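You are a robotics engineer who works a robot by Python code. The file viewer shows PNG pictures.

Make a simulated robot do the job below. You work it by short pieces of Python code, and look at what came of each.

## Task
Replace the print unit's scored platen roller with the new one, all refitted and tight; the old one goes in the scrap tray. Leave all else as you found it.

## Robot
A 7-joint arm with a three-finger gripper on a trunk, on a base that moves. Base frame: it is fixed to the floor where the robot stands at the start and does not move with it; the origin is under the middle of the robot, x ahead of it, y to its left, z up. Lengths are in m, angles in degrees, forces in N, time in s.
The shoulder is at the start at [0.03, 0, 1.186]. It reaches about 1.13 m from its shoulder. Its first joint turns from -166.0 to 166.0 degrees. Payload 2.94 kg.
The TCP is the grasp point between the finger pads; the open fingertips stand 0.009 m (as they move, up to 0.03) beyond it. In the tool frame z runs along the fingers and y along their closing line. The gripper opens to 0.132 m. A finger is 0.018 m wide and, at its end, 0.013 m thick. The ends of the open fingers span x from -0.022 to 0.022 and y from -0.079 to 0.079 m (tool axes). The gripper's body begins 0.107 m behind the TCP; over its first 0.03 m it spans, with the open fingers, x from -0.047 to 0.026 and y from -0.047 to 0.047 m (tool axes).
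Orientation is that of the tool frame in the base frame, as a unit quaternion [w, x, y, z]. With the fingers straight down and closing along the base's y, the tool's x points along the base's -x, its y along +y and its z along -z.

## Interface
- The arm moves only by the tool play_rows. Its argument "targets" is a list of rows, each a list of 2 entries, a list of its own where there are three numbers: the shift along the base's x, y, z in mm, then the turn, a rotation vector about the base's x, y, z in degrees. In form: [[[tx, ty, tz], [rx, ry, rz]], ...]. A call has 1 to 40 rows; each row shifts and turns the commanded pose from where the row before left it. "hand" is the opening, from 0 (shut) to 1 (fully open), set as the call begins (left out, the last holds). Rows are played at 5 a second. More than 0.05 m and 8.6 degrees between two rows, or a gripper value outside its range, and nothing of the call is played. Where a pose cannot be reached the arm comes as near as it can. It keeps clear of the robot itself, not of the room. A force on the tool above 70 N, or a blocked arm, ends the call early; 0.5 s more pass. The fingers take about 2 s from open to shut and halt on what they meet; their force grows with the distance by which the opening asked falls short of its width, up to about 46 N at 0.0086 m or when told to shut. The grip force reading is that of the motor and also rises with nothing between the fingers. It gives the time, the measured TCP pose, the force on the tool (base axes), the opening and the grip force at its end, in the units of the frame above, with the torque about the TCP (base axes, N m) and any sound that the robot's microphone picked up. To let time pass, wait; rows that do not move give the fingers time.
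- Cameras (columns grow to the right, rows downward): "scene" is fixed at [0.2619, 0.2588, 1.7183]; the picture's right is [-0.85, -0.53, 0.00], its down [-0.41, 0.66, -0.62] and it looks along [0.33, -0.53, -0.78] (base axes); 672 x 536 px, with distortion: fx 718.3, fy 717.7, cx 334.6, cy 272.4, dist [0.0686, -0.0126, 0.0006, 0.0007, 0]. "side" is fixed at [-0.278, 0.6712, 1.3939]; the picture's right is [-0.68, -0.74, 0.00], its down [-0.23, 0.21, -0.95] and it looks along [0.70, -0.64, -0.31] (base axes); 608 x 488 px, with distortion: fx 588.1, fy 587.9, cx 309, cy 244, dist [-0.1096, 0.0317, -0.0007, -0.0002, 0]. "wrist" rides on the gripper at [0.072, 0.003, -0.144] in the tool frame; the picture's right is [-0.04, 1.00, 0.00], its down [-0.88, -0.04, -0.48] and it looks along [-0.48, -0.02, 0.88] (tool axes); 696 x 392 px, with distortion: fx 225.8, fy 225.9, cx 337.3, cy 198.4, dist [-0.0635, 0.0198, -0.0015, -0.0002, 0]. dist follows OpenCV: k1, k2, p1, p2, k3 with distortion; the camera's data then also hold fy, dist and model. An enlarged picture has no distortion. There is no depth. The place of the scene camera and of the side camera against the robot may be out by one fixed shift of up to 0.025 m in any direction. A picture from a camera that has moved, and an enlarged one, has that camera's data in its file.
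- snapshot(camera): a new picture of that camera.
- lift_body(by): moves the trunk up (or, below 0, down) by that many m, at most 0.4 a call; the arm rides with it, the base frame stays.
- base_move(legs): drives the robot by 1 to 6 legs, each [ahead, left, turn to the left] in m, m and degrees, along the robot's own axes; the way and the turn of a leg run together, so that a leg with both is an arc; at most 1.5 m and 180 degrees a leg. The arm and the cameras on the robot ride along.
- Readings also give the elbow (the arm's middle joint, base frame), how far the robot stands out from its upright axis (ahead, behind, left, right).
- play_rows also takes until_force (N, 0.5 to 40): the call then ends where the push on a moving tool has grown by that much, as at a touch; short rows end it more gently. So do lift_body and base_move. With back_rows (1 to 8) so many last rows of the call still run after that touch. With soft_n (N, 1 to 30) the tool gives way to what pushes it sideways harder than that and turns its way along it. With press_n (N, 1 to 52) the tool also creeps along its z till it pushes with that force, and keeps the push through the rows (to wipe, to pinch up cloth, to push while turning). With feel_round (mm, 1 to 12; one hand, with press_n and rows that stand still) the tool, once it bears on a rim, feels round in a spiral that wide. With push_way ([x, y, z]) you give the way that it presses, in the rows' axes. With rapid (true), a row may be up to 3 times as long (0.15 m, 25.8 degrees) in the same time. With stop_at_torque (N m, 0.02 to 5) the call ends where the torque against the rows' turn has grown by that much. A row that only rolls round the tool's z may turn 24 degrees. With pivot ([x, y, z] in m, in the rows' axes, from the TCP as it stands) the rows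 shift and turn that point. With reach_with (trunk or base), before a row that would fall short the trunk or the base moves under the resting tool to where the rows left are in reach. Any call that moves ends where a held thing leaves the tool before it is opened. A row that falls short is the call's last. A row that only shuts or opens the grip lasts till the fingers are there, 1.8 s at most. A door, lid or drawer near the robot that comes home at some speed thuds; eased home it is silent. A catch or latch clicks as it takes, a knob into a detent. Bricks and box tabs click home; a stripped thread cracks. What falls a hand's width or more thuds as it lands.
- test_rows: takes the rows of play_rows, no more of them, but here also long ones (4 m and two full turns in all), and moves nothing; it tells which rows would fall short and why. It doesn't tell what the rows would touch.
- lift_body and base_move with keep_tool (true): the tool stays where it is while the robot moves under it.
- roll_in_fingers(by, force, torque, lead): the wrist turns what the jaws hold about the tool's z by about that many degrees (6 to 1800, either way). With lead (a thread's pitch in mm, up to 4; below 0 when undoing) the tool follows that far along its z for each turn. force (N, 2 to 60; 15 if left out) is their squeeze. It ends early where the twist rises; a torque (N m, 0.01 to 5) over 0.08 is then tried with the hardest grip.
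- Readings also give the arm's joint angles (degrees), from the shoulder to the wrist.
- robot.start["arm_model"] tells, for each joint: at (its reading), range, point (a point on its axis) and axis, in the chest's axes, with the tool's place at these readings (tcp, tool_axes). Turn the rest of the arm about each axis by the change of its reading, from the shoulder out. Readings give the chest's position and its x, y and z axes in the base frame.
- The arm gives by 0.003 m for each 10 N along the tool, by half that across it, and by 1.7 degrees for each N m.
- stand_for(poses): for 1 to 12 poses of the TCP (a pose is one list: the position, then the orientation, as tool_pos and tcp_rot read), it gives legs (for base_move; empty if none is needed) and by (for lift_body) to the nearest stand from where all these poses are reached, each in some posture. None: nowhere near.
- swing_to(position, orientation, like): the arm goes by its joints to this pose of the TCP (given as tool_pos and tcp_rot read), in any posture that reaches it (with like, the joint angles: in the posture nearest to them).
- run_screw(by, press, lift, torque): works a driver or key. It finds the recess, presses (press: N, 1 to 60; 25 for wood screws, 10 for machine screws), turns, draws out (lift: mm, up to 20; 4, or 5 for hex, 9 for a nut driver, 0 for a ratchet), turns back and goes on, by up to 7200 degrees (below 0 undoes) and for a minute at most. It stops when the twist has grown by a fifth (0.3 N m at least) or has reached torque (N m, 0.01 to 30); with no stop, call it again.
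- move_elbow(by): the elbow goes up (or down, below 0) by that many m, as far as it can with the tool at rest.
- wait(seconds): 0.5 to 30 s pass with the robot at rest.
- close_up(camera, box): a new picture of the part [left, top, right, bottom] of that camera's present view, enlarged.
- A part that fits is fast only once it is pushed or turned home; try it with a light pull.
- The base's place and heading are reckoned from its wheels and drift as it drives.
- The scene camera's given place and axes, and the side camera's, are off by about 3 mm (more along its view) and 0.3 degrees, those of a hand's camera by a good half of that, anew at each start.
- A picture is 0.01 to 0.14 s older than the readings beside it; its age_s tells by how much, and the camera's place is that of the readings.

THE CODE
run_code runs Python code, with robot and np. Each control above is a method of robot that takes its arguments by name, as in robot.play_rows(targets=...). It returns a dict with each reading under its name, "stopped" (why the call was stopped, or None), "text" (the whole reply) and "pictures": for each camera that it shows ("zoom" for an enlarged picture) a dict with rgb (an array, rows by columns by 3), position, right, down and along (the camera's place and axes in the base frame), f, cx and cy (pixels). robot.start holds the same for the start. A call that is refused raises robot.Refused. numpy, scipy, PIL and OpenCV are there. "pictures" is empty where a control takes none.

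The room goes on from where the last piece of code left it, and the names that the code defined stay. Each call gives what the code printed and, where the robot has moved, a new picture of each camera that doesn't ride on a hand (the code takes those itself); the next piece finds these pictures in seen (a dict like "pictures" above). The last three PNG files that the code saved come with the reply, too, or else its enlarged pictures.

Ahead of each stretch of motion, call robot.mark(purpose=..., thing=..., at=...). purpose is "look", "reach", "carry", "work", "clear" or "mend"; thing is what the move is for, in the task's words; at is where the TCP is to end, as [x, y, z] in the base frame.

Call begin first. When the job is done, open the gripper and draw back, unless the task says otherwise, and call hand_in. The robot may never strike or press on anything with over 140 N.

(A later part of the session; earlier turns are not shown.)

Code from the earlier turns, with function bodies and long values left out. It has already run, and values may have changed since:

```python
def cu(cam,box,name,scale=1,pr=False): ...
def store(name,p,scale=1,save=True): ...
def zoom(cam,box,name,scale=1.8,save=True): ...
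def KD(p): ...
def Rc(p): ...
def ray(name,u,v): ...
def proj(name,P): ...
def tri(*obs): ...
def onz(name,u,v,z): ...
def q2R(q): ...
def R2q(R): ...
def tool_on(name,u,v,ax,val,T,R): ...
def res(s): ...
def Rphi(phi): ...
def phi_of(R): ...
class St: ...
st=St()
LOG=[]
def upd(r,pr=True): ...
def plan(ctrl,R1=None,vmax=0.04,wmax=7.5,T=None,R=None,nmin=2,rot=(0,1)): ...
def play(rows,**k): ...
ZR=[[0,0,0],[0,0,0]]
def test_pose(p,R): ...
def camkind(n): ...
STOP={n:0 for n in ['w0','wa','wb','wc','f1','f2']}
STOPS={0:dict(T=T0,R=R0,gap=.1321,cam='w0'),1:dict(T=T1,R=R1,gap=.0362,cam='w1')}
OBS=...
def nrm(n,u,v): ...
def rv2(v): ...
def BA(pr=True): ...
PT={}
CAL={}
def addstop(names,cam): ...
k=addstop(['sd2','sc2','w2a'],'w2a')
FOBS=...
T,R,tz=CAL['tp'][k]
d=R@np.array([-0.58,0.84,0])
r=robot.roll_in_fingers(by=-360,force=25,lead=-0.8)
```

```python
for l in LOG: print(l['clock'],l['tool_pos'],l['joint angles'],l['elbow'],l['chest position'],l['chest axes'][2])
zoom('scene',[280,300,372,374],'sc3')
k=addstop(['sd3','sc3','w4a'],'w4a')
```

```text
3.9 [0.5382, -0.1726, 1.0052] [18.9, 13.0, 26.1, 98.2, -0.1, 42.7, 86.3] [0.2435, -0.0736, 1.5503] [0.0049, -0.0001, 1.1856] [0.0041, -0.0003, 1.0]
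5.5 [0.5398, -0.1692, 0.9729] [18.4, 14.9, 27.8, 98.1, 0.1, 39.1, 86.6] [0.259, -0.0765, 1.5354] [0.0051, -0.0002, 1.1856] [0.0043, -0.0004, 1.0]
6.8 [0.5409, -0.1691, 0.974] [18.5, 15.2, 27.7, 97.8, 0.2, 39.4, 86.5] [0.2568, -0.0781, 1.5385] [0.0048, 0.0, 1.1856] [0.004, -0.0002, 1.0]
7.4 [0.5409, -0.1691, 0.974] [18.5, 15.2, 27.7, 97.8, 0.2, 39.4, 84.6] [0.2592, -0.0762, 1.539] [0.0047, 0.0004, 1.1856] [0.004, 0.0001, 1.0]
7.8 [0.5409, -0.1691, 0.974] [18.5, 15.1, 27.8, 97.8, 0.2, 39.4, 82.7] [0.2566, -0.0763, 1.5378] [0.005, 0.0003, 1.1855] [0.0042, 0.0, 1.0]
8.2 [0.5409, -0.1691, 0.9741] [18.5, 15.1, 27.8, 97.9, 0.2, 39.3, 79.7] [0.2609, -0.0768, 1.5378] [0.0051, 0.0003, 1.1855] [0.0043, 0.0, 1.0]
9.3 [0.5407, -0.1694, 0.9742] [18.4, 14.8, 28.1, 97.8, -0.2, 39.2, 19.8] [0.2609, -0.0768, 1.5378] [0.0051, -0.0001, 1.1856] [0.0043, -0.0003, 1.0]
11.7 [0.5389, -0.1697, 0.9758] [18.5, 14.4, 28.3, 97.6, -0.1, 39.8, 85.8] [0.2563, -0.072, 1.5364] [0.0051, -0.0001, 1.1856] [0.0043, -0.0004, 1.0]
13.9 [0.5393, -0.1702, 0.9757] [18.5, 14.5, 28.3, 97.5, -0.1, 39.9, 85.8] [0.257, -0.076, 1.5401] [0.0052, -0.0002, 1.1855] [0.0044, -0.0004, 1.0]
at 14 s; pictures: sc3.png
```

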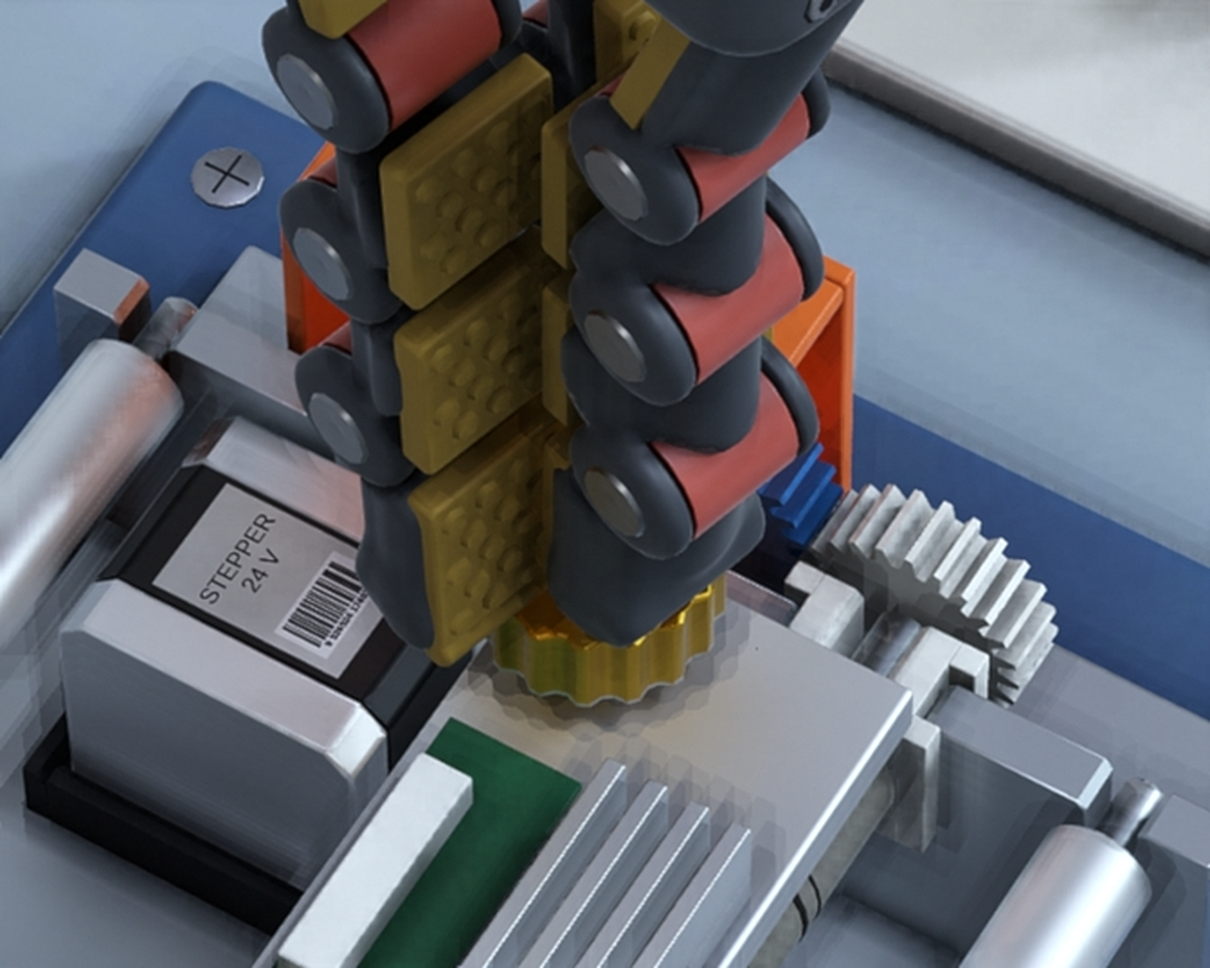

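```python
for n,o in {'pcbFR':('w4a',481,169),'pcbBR':('w4a',655,114),'hsFR':('w4a',220,267),'hsBR':('w4a',410,209),'connFR':('w4a',546,72),'wallFRo':('w4a',124,632),'mot1':('w4a',939,218),'mot2':('w4a',1179,148),'mot3':('w4a',901,73)}.items(): OBS.setdefault(n,[]).append(o)
OBS['connFR']=[('sc3',472,780),('w1a',541,44),('w2a',538,102)]+OBS['connFR']
OBS['wallFRo']=[('sd3',1207,755),('w4a',124,632)]; del OBS['wallFRo']
OBS['mot1']=[('u_sc',606,260),('w1a',899,186)]+OBS['mot1']
OBS['mot2']=[('u_sc',455,183),('w1a',1112,116),('w2a',1181,163)]+OBS['mot2']
OBS['mot3']=[('u_sc',546,344),('w1a',861,54)]+OBS['mot3']
FOBS+=[('sd3',579,442,.022,1),('sc3',443,667,.022,1),('sd3',888,381,-.022,1),('w4a',597,136,.022,1)]
BA()
for s in (1,2,3):
    T,R,tz=CAL['tp'][s]; print('nut in tool',R.T@(PT['nutR']-T)*1000,'tip z',T[2]-tz,'hs',PT['hsBR'][2],R[:,2])
```

```text
cost 54.507247940728455 shift [ 0.0033 -0.009  -0.0087] wrist [ 0.0733  0.0037 -0.1421] [ 0.062  -0.0971 -0.0012] inset,gap [0.0001 0.0001]
stop 0 [ 0.1786 -0.4658  1.0459] [ 0.3799  0.0301 -0.3952] [ 0.0331  0.0124 -0.0266] tip 0.008685929323444301
stop 1 [ 0.5387 -0.1734  1.0055] [ 0.5482 -0.8118  0.3148] [-0.0691  0.0689  0.0682] tip 0.03034659723488274
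stop 2 [ 0.5395 -0.1681  0.9735] [-0.317   1.0708  0.5505] [-0.0503  0.0204  0.0195] tip 0.03054285103480156
stop 3 [ 0.5392 -0.1696  0.9756] [-0.0923  0.5522 -0.0709] [-0.0631 -0.0478  0.0609] tip 0.027109041196679406
big [('cover', 'u_sc', array([-4.4,  2.5])), ('cover', 'w2a', array([0.7, 4.7]))]
fing [ 0.7 -0.2  0.4  1.1  1.7 -2.4  2.  -2.1  1.6  1.7  0.7 -0.1  0.9 -1.5 -0.7  1.6  1.7 -3.8 -0.5 -0.7 -0.7 -1.2  1.   0.8 -0.1  0.2 -0.5 -0.   0.8
  1.8 -0.4 -2.8 -1.   0.9  1.  -0.8  2.7 -1.9  1.4 -5.1  0.7  1.8  0.2  1.1  0.2  1.8 -0.6  0.7 -0.8  1.3 -0.9 -2.3  0.7 -0.3  0.6  0.4 -1.2 -0.7
 -0.5 -0.8 10.7 -2.5]
nut in tool [ 4.9072  0.5955 58.8979] tip z 0.9751681804346207 hs 0.9426445024346025 [-0.0028 -0.0024 -1.    ]
nut in tool [-0.572   1.182  26.8474] tip z 0.9429076806848954 hs 0.9426445024346025 [-0.0016  0.0007 -1.    ]
nut in tool [ 1.0123  1.2354 29.0179] tip z 0.9485200474659149 hs 0.9426445024346025 [-0.0076 -0.0001 -1.    ]
at 14 s; pictures: none, as the robot has not moved
```

```python
T,R,tz=CAL['tp'][3]
goal=PT['nutR']+Rphi(-15)@np.array([0,-0.0003,0]); goal[2]=0.9735
d=(goal-T)*1000; print(d)
robot.mark(purpose="mend",thing="right thumb nut of the print head",at=[float(a) for a in goal])
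r=play([ZR,[[d[0]/2,d[1]/2,d[2]/2],[0,-0.2,0]],[[d[0]/2,d[1]/2,d[2]/2],[0,-0.2,0]]],hand=0.25)
zoom('side',[295,245,365,301],'sd4',2)
zoom('wrist',[280,140,396,206],'w5a');
```

```text
[ 0.9355  0.7553 -2.1291]
t=15.7 T=[ 0.5408 -0.1684  0.9738] phi=-14.22 zax=[ 0.0009 -0.0044 -1.    ] F=[ 0.4 -0.2  0.3] M=[ 0.   -0.02  0.01] gap=0.0328 gf=0.1 stop=None j7=85.8
at 16 s; pictures: scene, side, sd4.png, w5a.png
```

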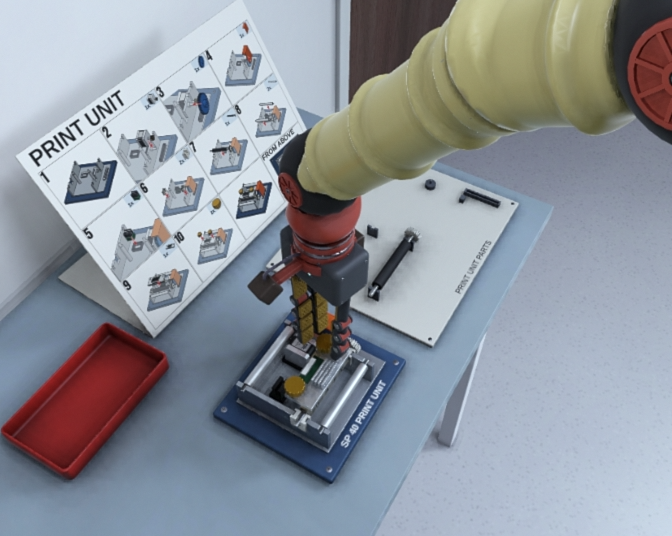

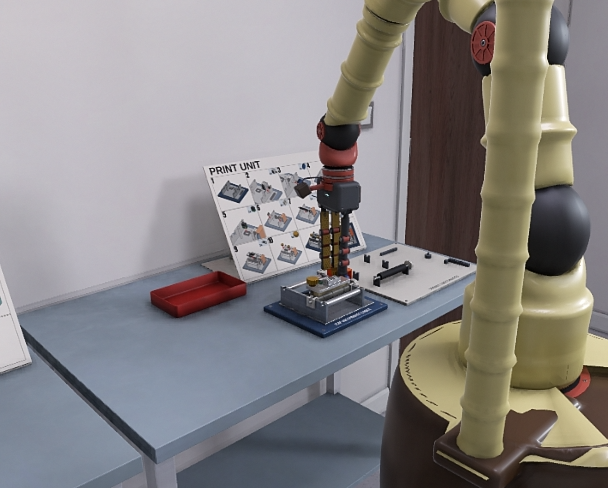

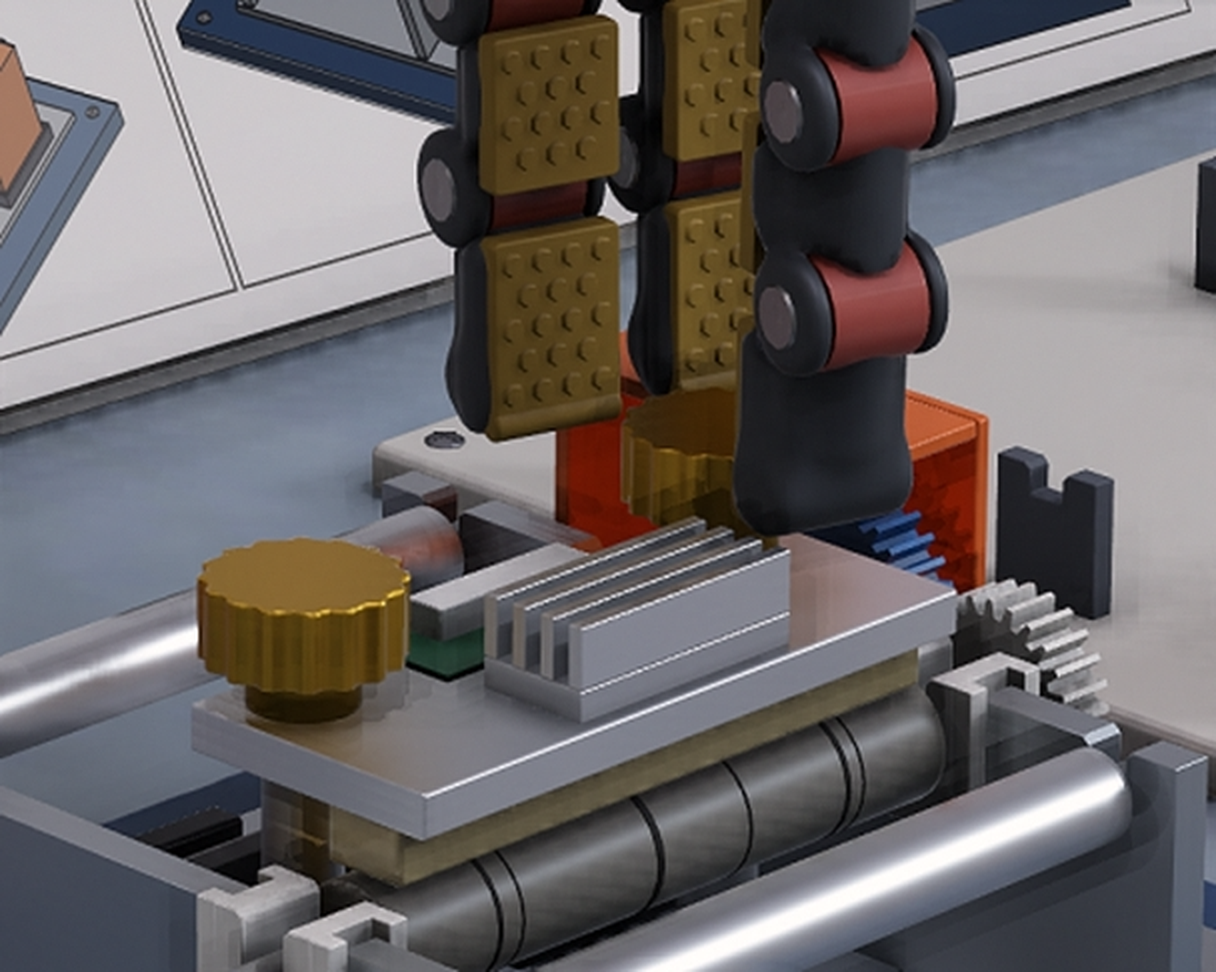

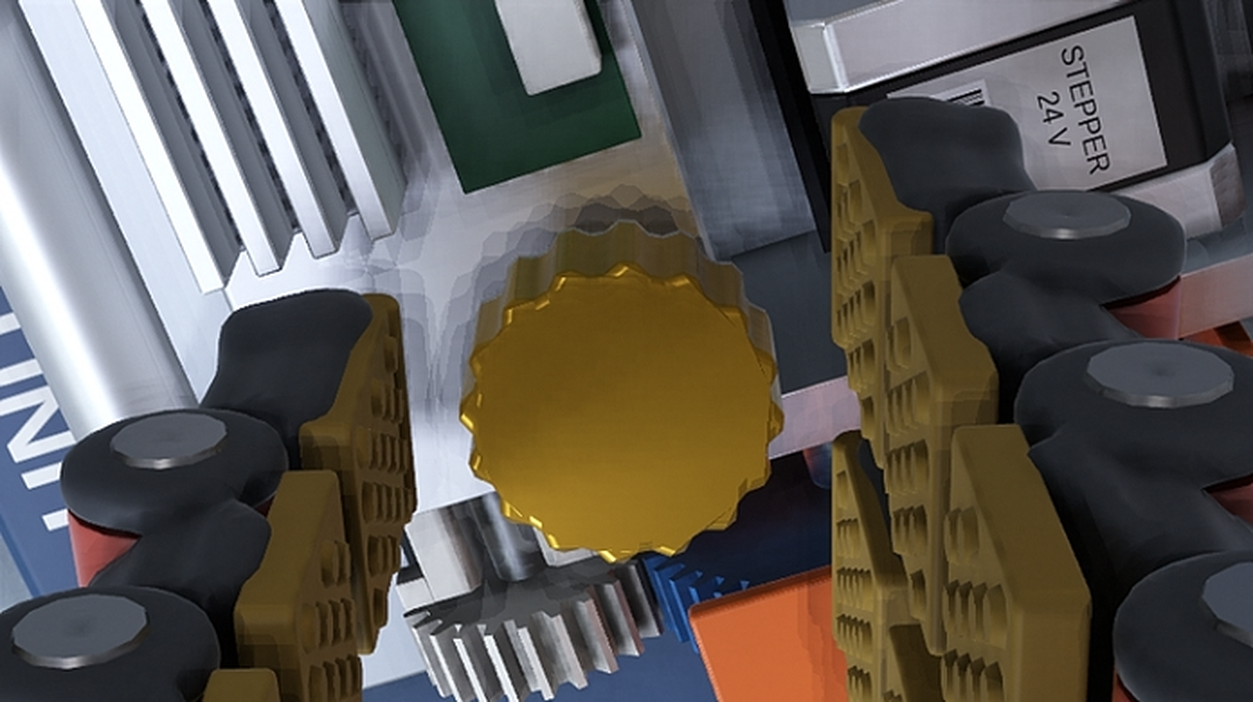

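```python
robot.mark(purpose="work",thing="right thumb nut of the print head",at=[float(a) for a in st.T])
r=robot.roll_in_fingers(by=-270,force=20,lead=-0.3); upd(r); print(r['text'])
zoom('side',[295,245,365,301],'sd5',2)
zoom('wrist',[280,140,396,206],'w6a');
```

```text
t=51.4 T=[ 0.5391 -0.1689  0.9748] phi=74.83 zax=[-0.0037  0.0025 -1.    ] F=[-1.  -0.1  1.4] M=[ 0.01  0.02 -0.01] gap=0.0548 gf=0.1 stop=None j7=-3.4
clock: 51.4
tool_pos: [0.5391, -0.1689, 0.9748]
tcp_rot: [-0.002, 0.132, 0.991, 0.001]
ft_force: [-1.0, -0.1, 1.4]
mean force: [0.25, -1.06, 1.1]
ft_torque: [0.01, 0.02, -0.01]
finger_gap: 0.0548
grasp_force: 0.1
joint angles: [18.5, 13.4, 30.4, 96.5, 0.0, 39.6, -3.4]
elbow: [0.255, -0.0764, 1.5347]
trunk travel left (down, up): [-0.25, 0.29]
robot x, y, heading: [-0.0015, -0.0002, -0.0]
stands out: [0.603, 0.27, 0.27, 0.27]
chest position: [0.0049, -0.0002, 1.1856]
chest axes: [[1.0, 0.0, -0.0042], [0.0, 1.0, 0.0004], [0.0042, -0.0004, 1.0]]
fingers rolled: -270.0
strokes: 5
at 51 s; pictures: scene, side, sd5.png, w6a.png
```

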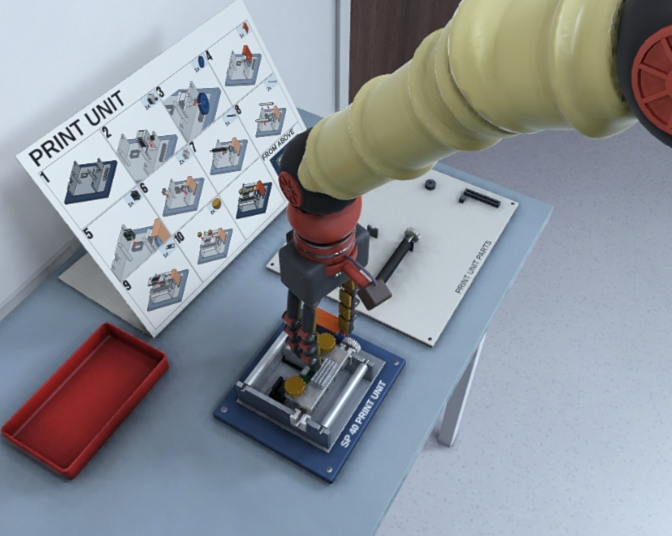

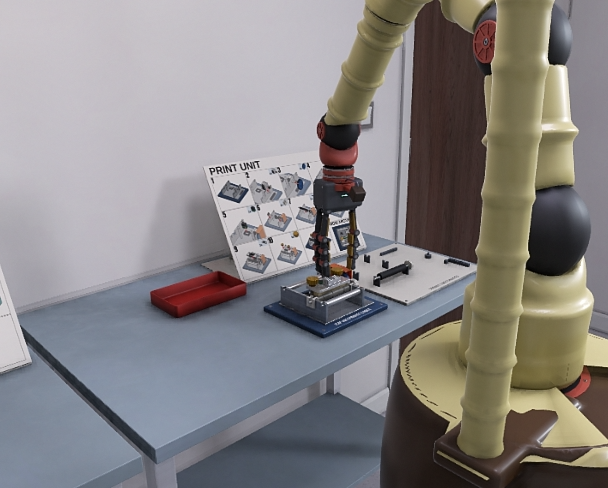

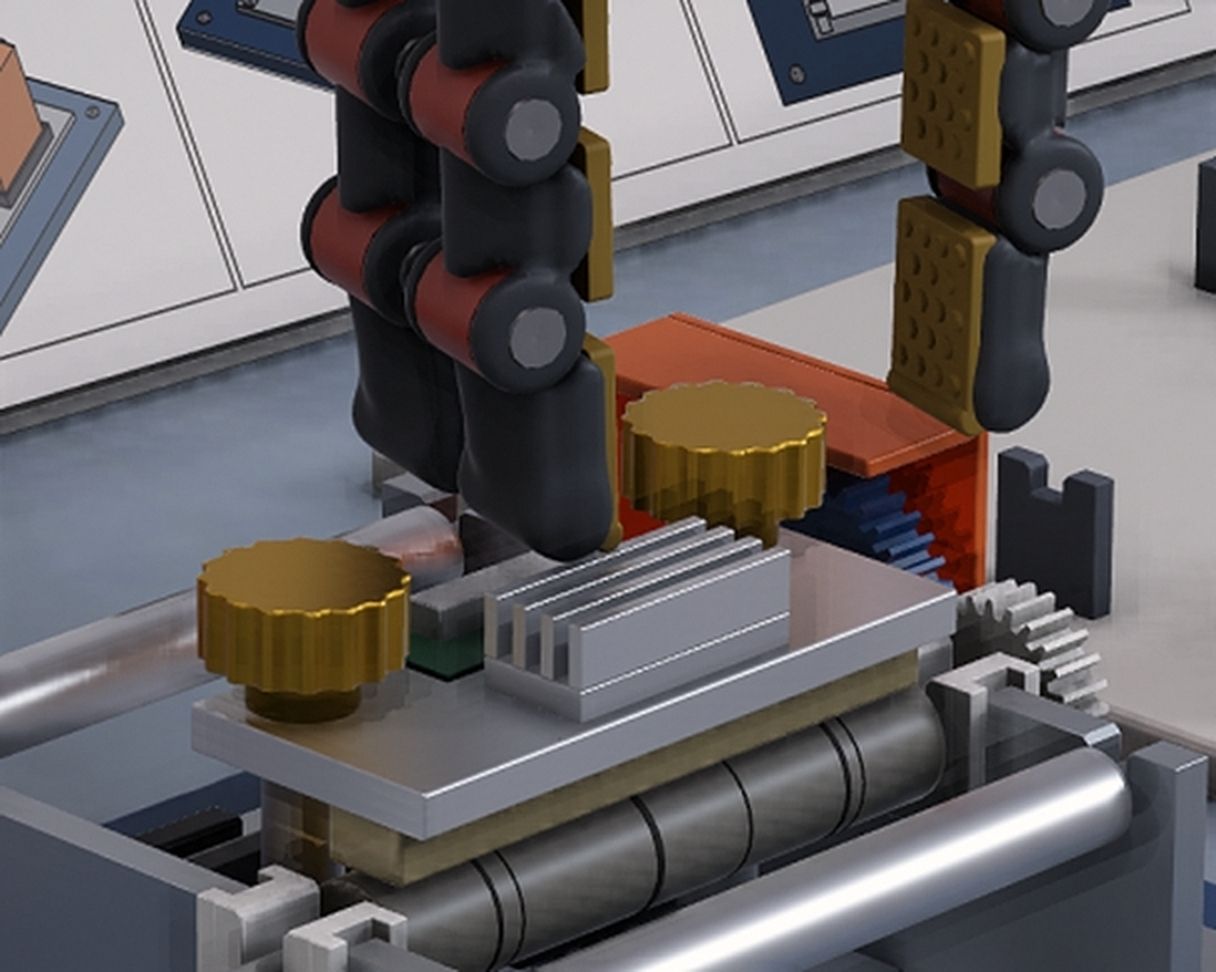

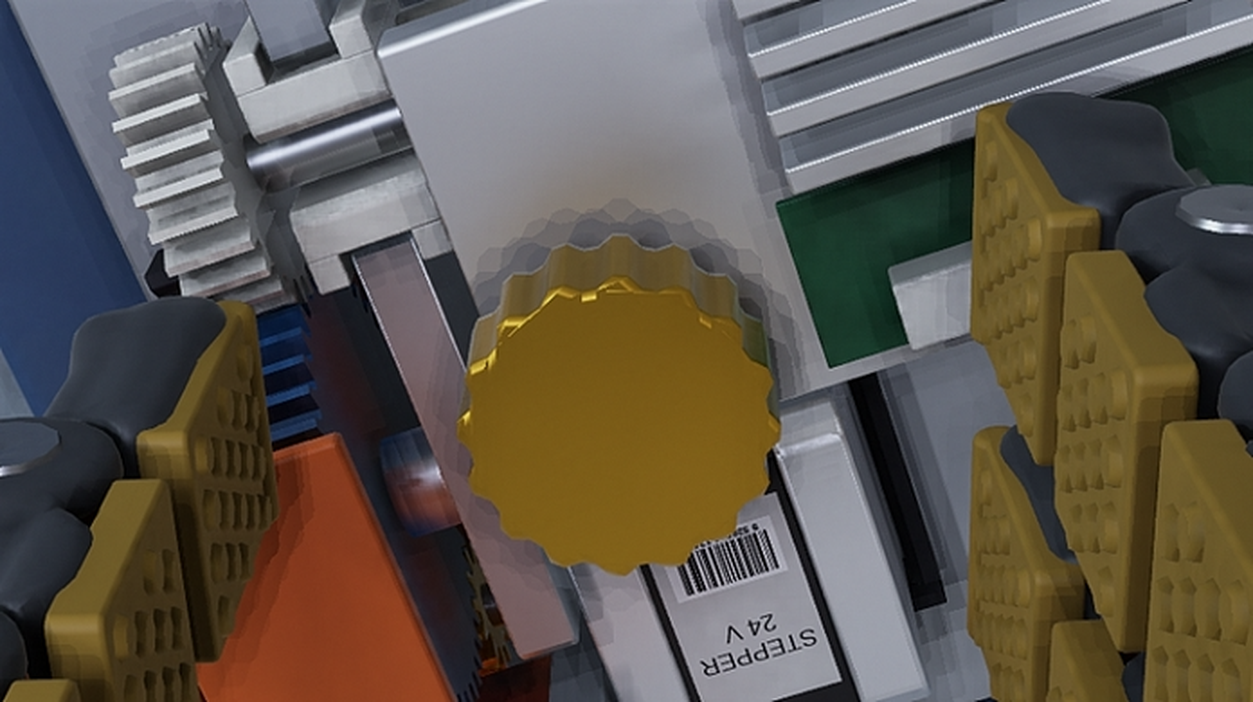

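```python
import time; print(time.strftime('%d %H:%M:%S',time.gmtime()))
r=play([[[0.3,0,-0.4],[0,0,0]],[[0.3,0,-0.4],[0,0,0]]],hand=0.25)
r=robot.roll_in_fingers(by=-1800,force=20,lead=-0.3); upd(r); print(r['text'])
zoom('side',[295,245,365,301],'sd6',2)
zoom('wrist',[280,140,396,206],'w7a');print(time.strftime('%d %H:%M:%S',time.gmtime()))
```

```text
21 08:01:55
t=52.6 T=[ 0.5405 -0.1692  0.9747] phi=74.83 zax=[-0.0034  0.0045 -1.    ] F=[0.2 2.  3.5] M=[ 0.16  0.04 -0.03] gap=0.033 gf=0.5 stop=None j7=-3.6
t=125.8 T=[ 0.5416 -0.17    0.9776] phi=-145.03 zax=[ 0.001   0.0062 -1.    ] F=[0.6 1.2 0.4] M=[-0.04  0.01 -0.03] gap=0.0348 gf=0.1 stop=None j7=-144.0
clock: 125.8
tool_pos: [0.5416, -0.17, 0.9776]
tcp_rot: [-0.003, 0.887, -0.462, -0.001]
ft_force: [0.6, 1.2, 0.4]
mean force: [-0.05, 0.41, -0.29]
ft_torque: [-0.04, 0.01, -0.03]
finger_gap: 0.0348
grasp_force: 0.1
joint angles: [18.6, 11.8, 33.0, 94.5, 0.5, 40.5, -144.0]
elbow: [0.2481, -0.0735, 1.5344]
trunk travel left (down, up): [-0.25, 0.29]
robot x, y, heading: [-0.0015, -0.0002, -0.0]
stands out: [0.604, 0.27, 0.27, 0.27]
chest position: [0.0051, -0.0002, 1.1855]
chest axes: [[1.0, 0.0, -0.0043], [0.0, 1.0, 0.0004], [0.0043, -0.0004, 1.0]]
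fingers rolled: -1040.0
strokes: 7
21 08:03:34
at 126 s; pictures: scene, side, sd6.png, w7a.png
```

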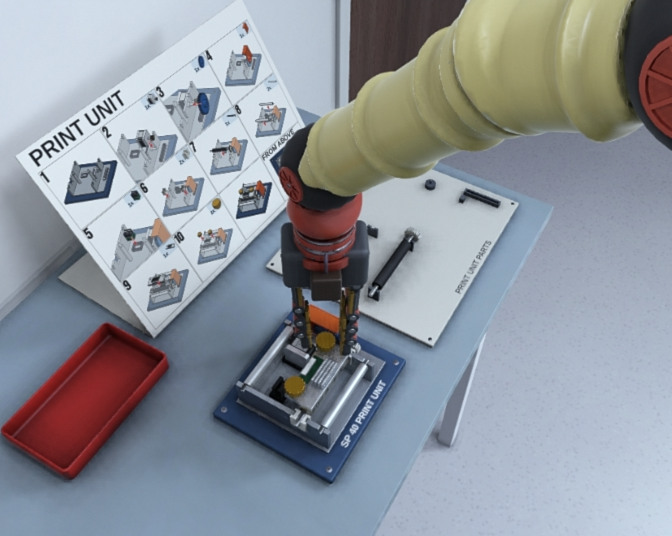

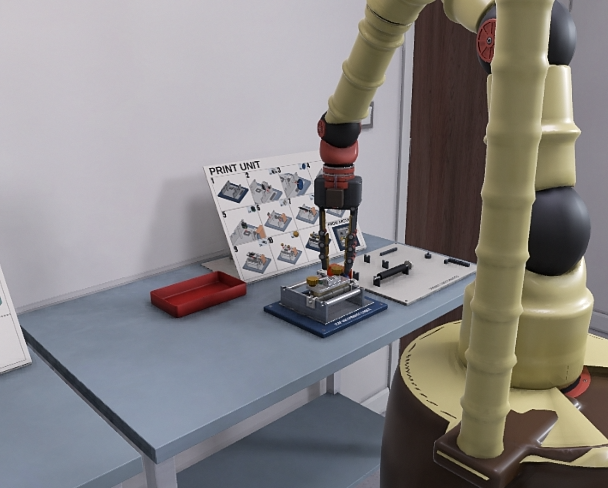

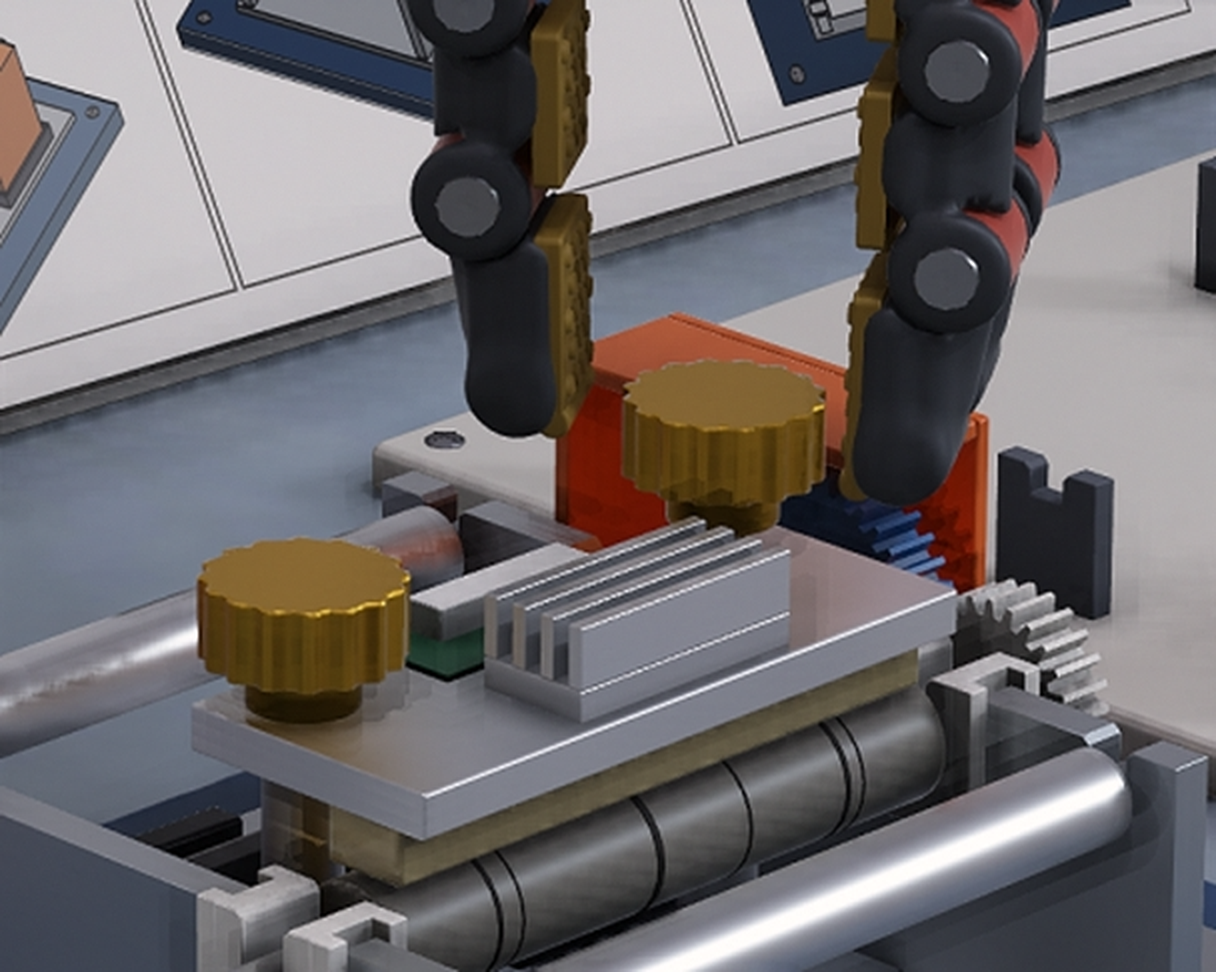

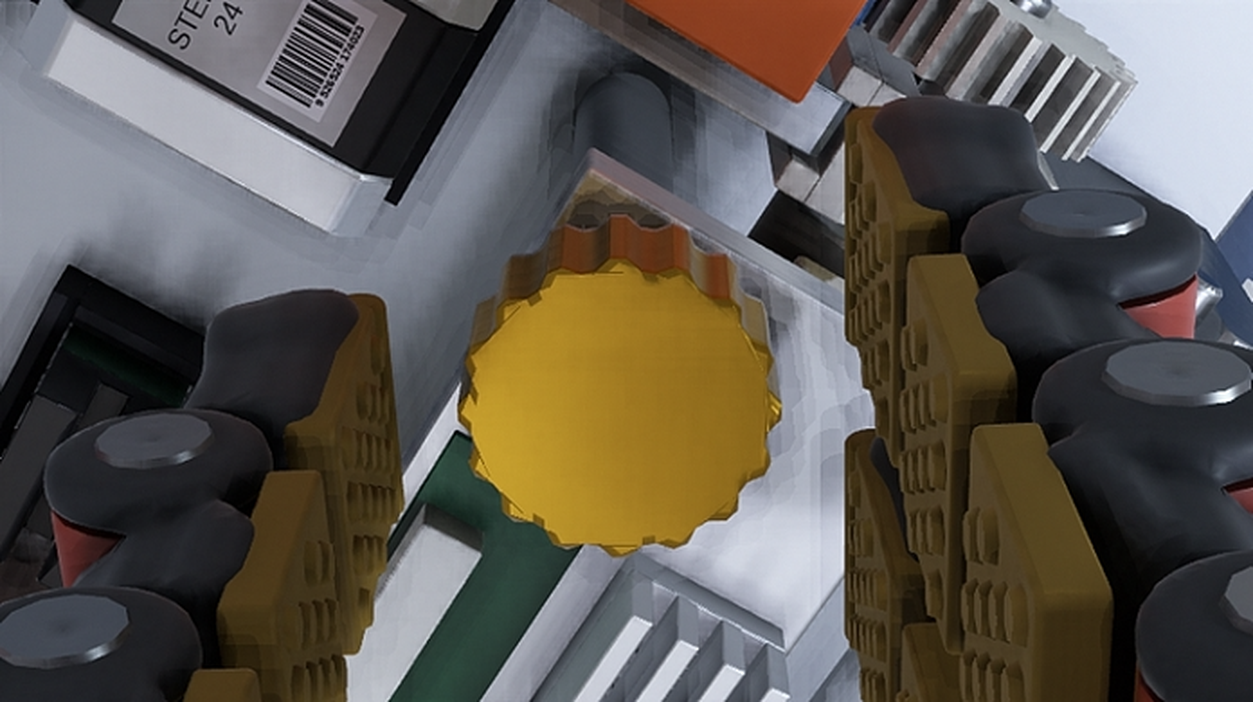

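```python
def rollrows(deg,dz=0,dxy=(0,0)):
    n=int(np.ceil(abs(deg)/23.5))+1
    w=np.ones(n); w[0]=w[-1]=.5; w/=w.sum()
    return [[[float(dxy[0]*a),float(dxy[1]*a),float(dz*a)],[0,0,float(deg*a)]] for a in w]
r=play(rollrows(-275,-2.0,(-0.6,0.6)))
r=play([ZR],hand=0.13)
r=play(rollrows(275,2.3)+[ZR,ZR]); print(r.get('mean force'))
zoom('side',[295,245,365,301],'sd7',2);
```

```text
t=128.8 T=[ 0.5408 -0.1688  0.9746] phi=-59.98 zax=[-0.0044  0.0009 -1.    ] F=[-0.3 -0.1  0.6] M=[-0.01 -0.01  0.01] gap=0.0348 gf=0.0 stop=None j7=131.6
t=130.3 T=[ 0.5404 -0.1684  0.9749] phi=-59.87 zax=[-0.0068  0.0023 -1.    ] F=[-3.8  1.5  2.7] M=[0.02 0.04 0.02] gap=0.0238 gf=26.5 stop=None j7=131.5
t=133.4 T=[ 0.5414 -0.1712  0.9768] phi=-145.03 zax=[ 0. -0. -1.] F=[-0.7 -1.   0.1] M=[ 0.01 -0.01  0.  ] gap=0.0238 gf=26.7 stop=None j7=-143.8
[0.31, -0.28, -0.59]
at 133 s; pictures: scene, side, sd7.png
```

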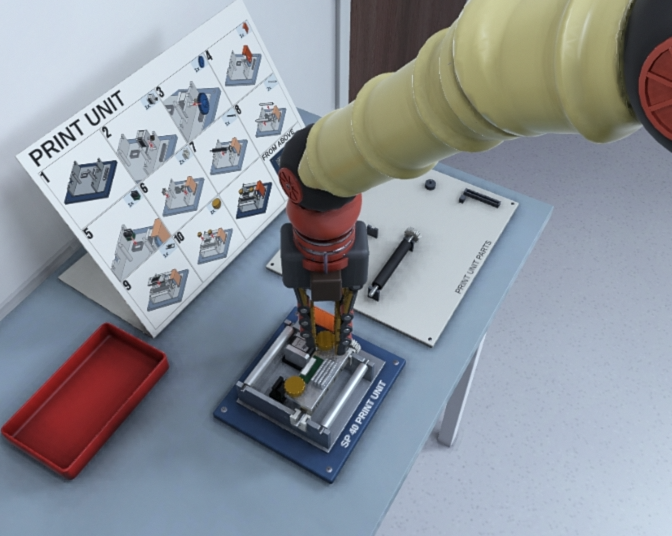

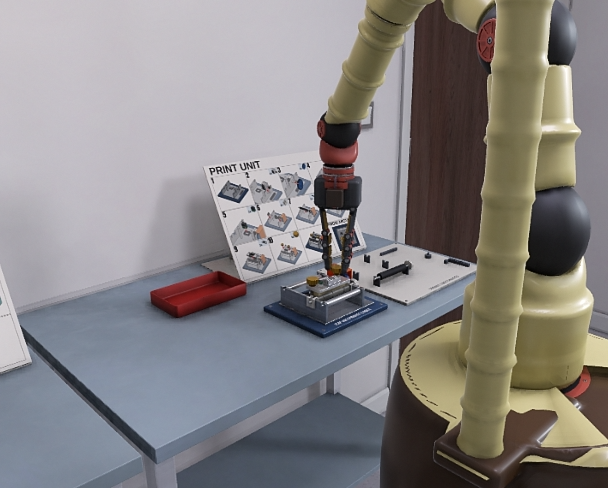

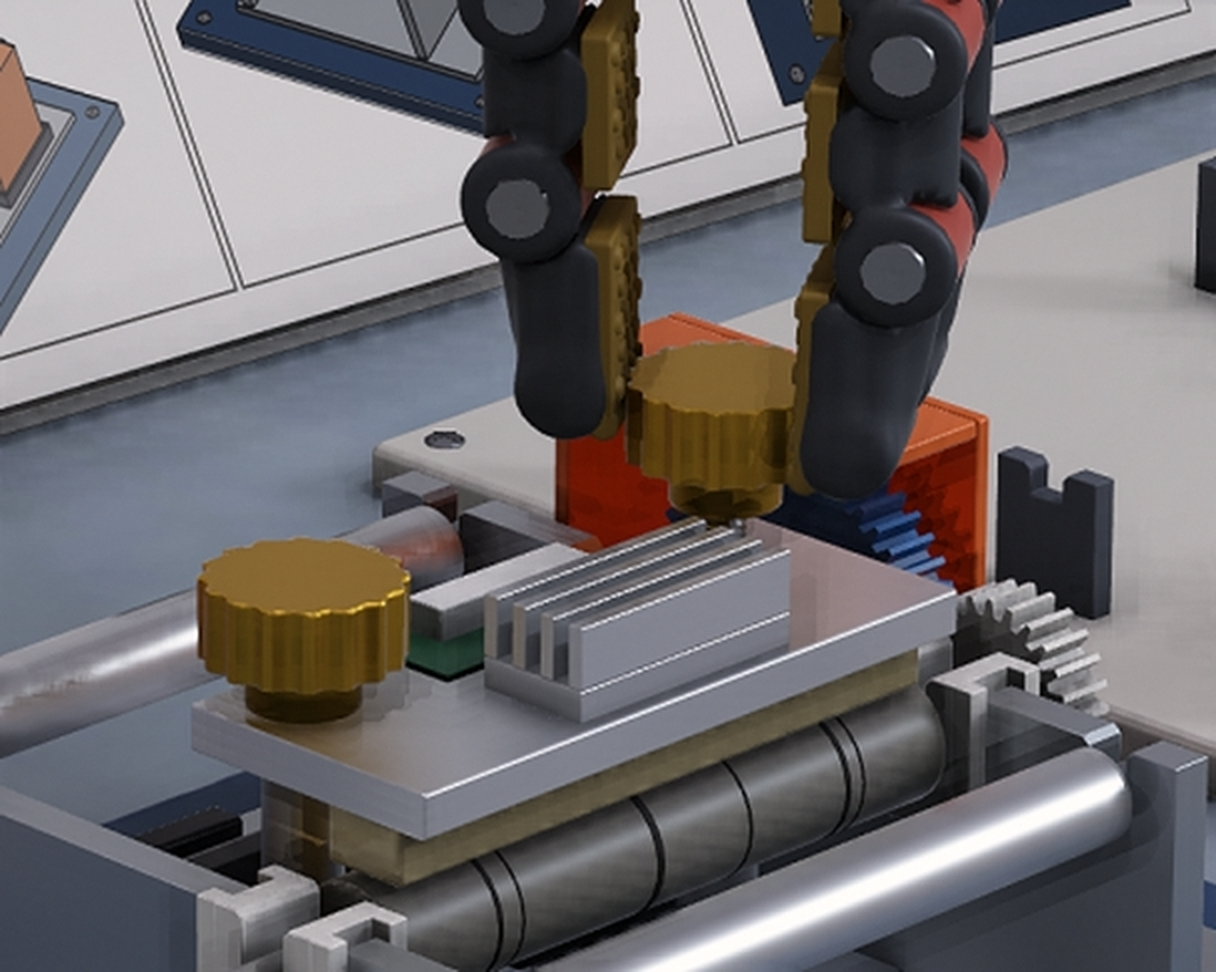

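```python
parkR=np.array([0.487,-0.385,0.9064])
robot.mark(purpose="carry",thing="right thumb nut of the print head",at=[float(a) for a in parkR])
T=st.T
rows=plan([(T[0],T[1],1.03),(parkR[0],parkR[1],1.0),parkR+[0,0,0.006]],Rphi(150),vmax=0.03,rot=(0.1,0.95))
r=play(rows)
zoom('wrist',[280,140,396,206],'w8a')
r=play([[[0,0,-1.5],[0,0,0]]]*7,until_force=2.0); print(r['text'])
zoom('side',[385,255,455,311],'sd8',2);
store('w8',robot.snapshot(camera='wrist')['pictures']['wrist'],1.8);
```

```text
t=136.4 T=[ 0.4864 -0.383   0.9137] phi=150.16 zax=[ 0.  0. -1.] F=[ 0.7 -0.2 -0.7] M=[-0.01 -0.04 -0.01] gap=0.0238 gf=26.4 stop=None j7=-100.4
t=138.2 T=[ 0.4857 -0.3842  0.9062] phi=150.16 zax=[ 0.0027 -0.0007 -1.    ] F=[ 0.4 -0.1 -0.8] M=[ 0.01 -0.05 -0.01] gap=0.0238 gf=25.9 stop=stopped in row 6: the force on the tool changed by as much as was asked; the commanded pose now lies on the row's line, as far along as the tool got j7=-100.5
clock: 138.2
tool_pos: [0.4857, -0.3842, 0.9062]
tcp_rot: [0.001, -0.501, 0.865, -0.001]
ft_force: [0.4, -0.1, -0.8]
ft_torque: [0.01, -0.05, -0.01]
finger_gap: 0.0238
grasp_force: 25.9
joint angles: [40.2, 23.9, 33.4, 84.2, 0.2, 38.1, -100.5]
elbow: [0.2593, -0.195, 1.476]
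joints allow a turn about the tool's z of: [270.0, -70.0]
trunk travel left (down, up): [-0.25, 0.29]
robot x, y, heading: [-0.0015, -0.0002, -0.0]
stands out: [0.553, 0.27, 0.27, 0.47]
chest position: [0.0051, -0.0032, 1.1849]
chest axes: [[1.0, 0.0, -0.0042], [0.0, 1.0, 0.0022], [0.0042, -0.0022, 1.0]]
stopped in row 6: the force on the tool changed by as much as was asked; the commanded pose now lies on the row's line, as far along as the tool got
at 138 s; pictures: scene, side, w8a.png, sd8.png, w8.png
```

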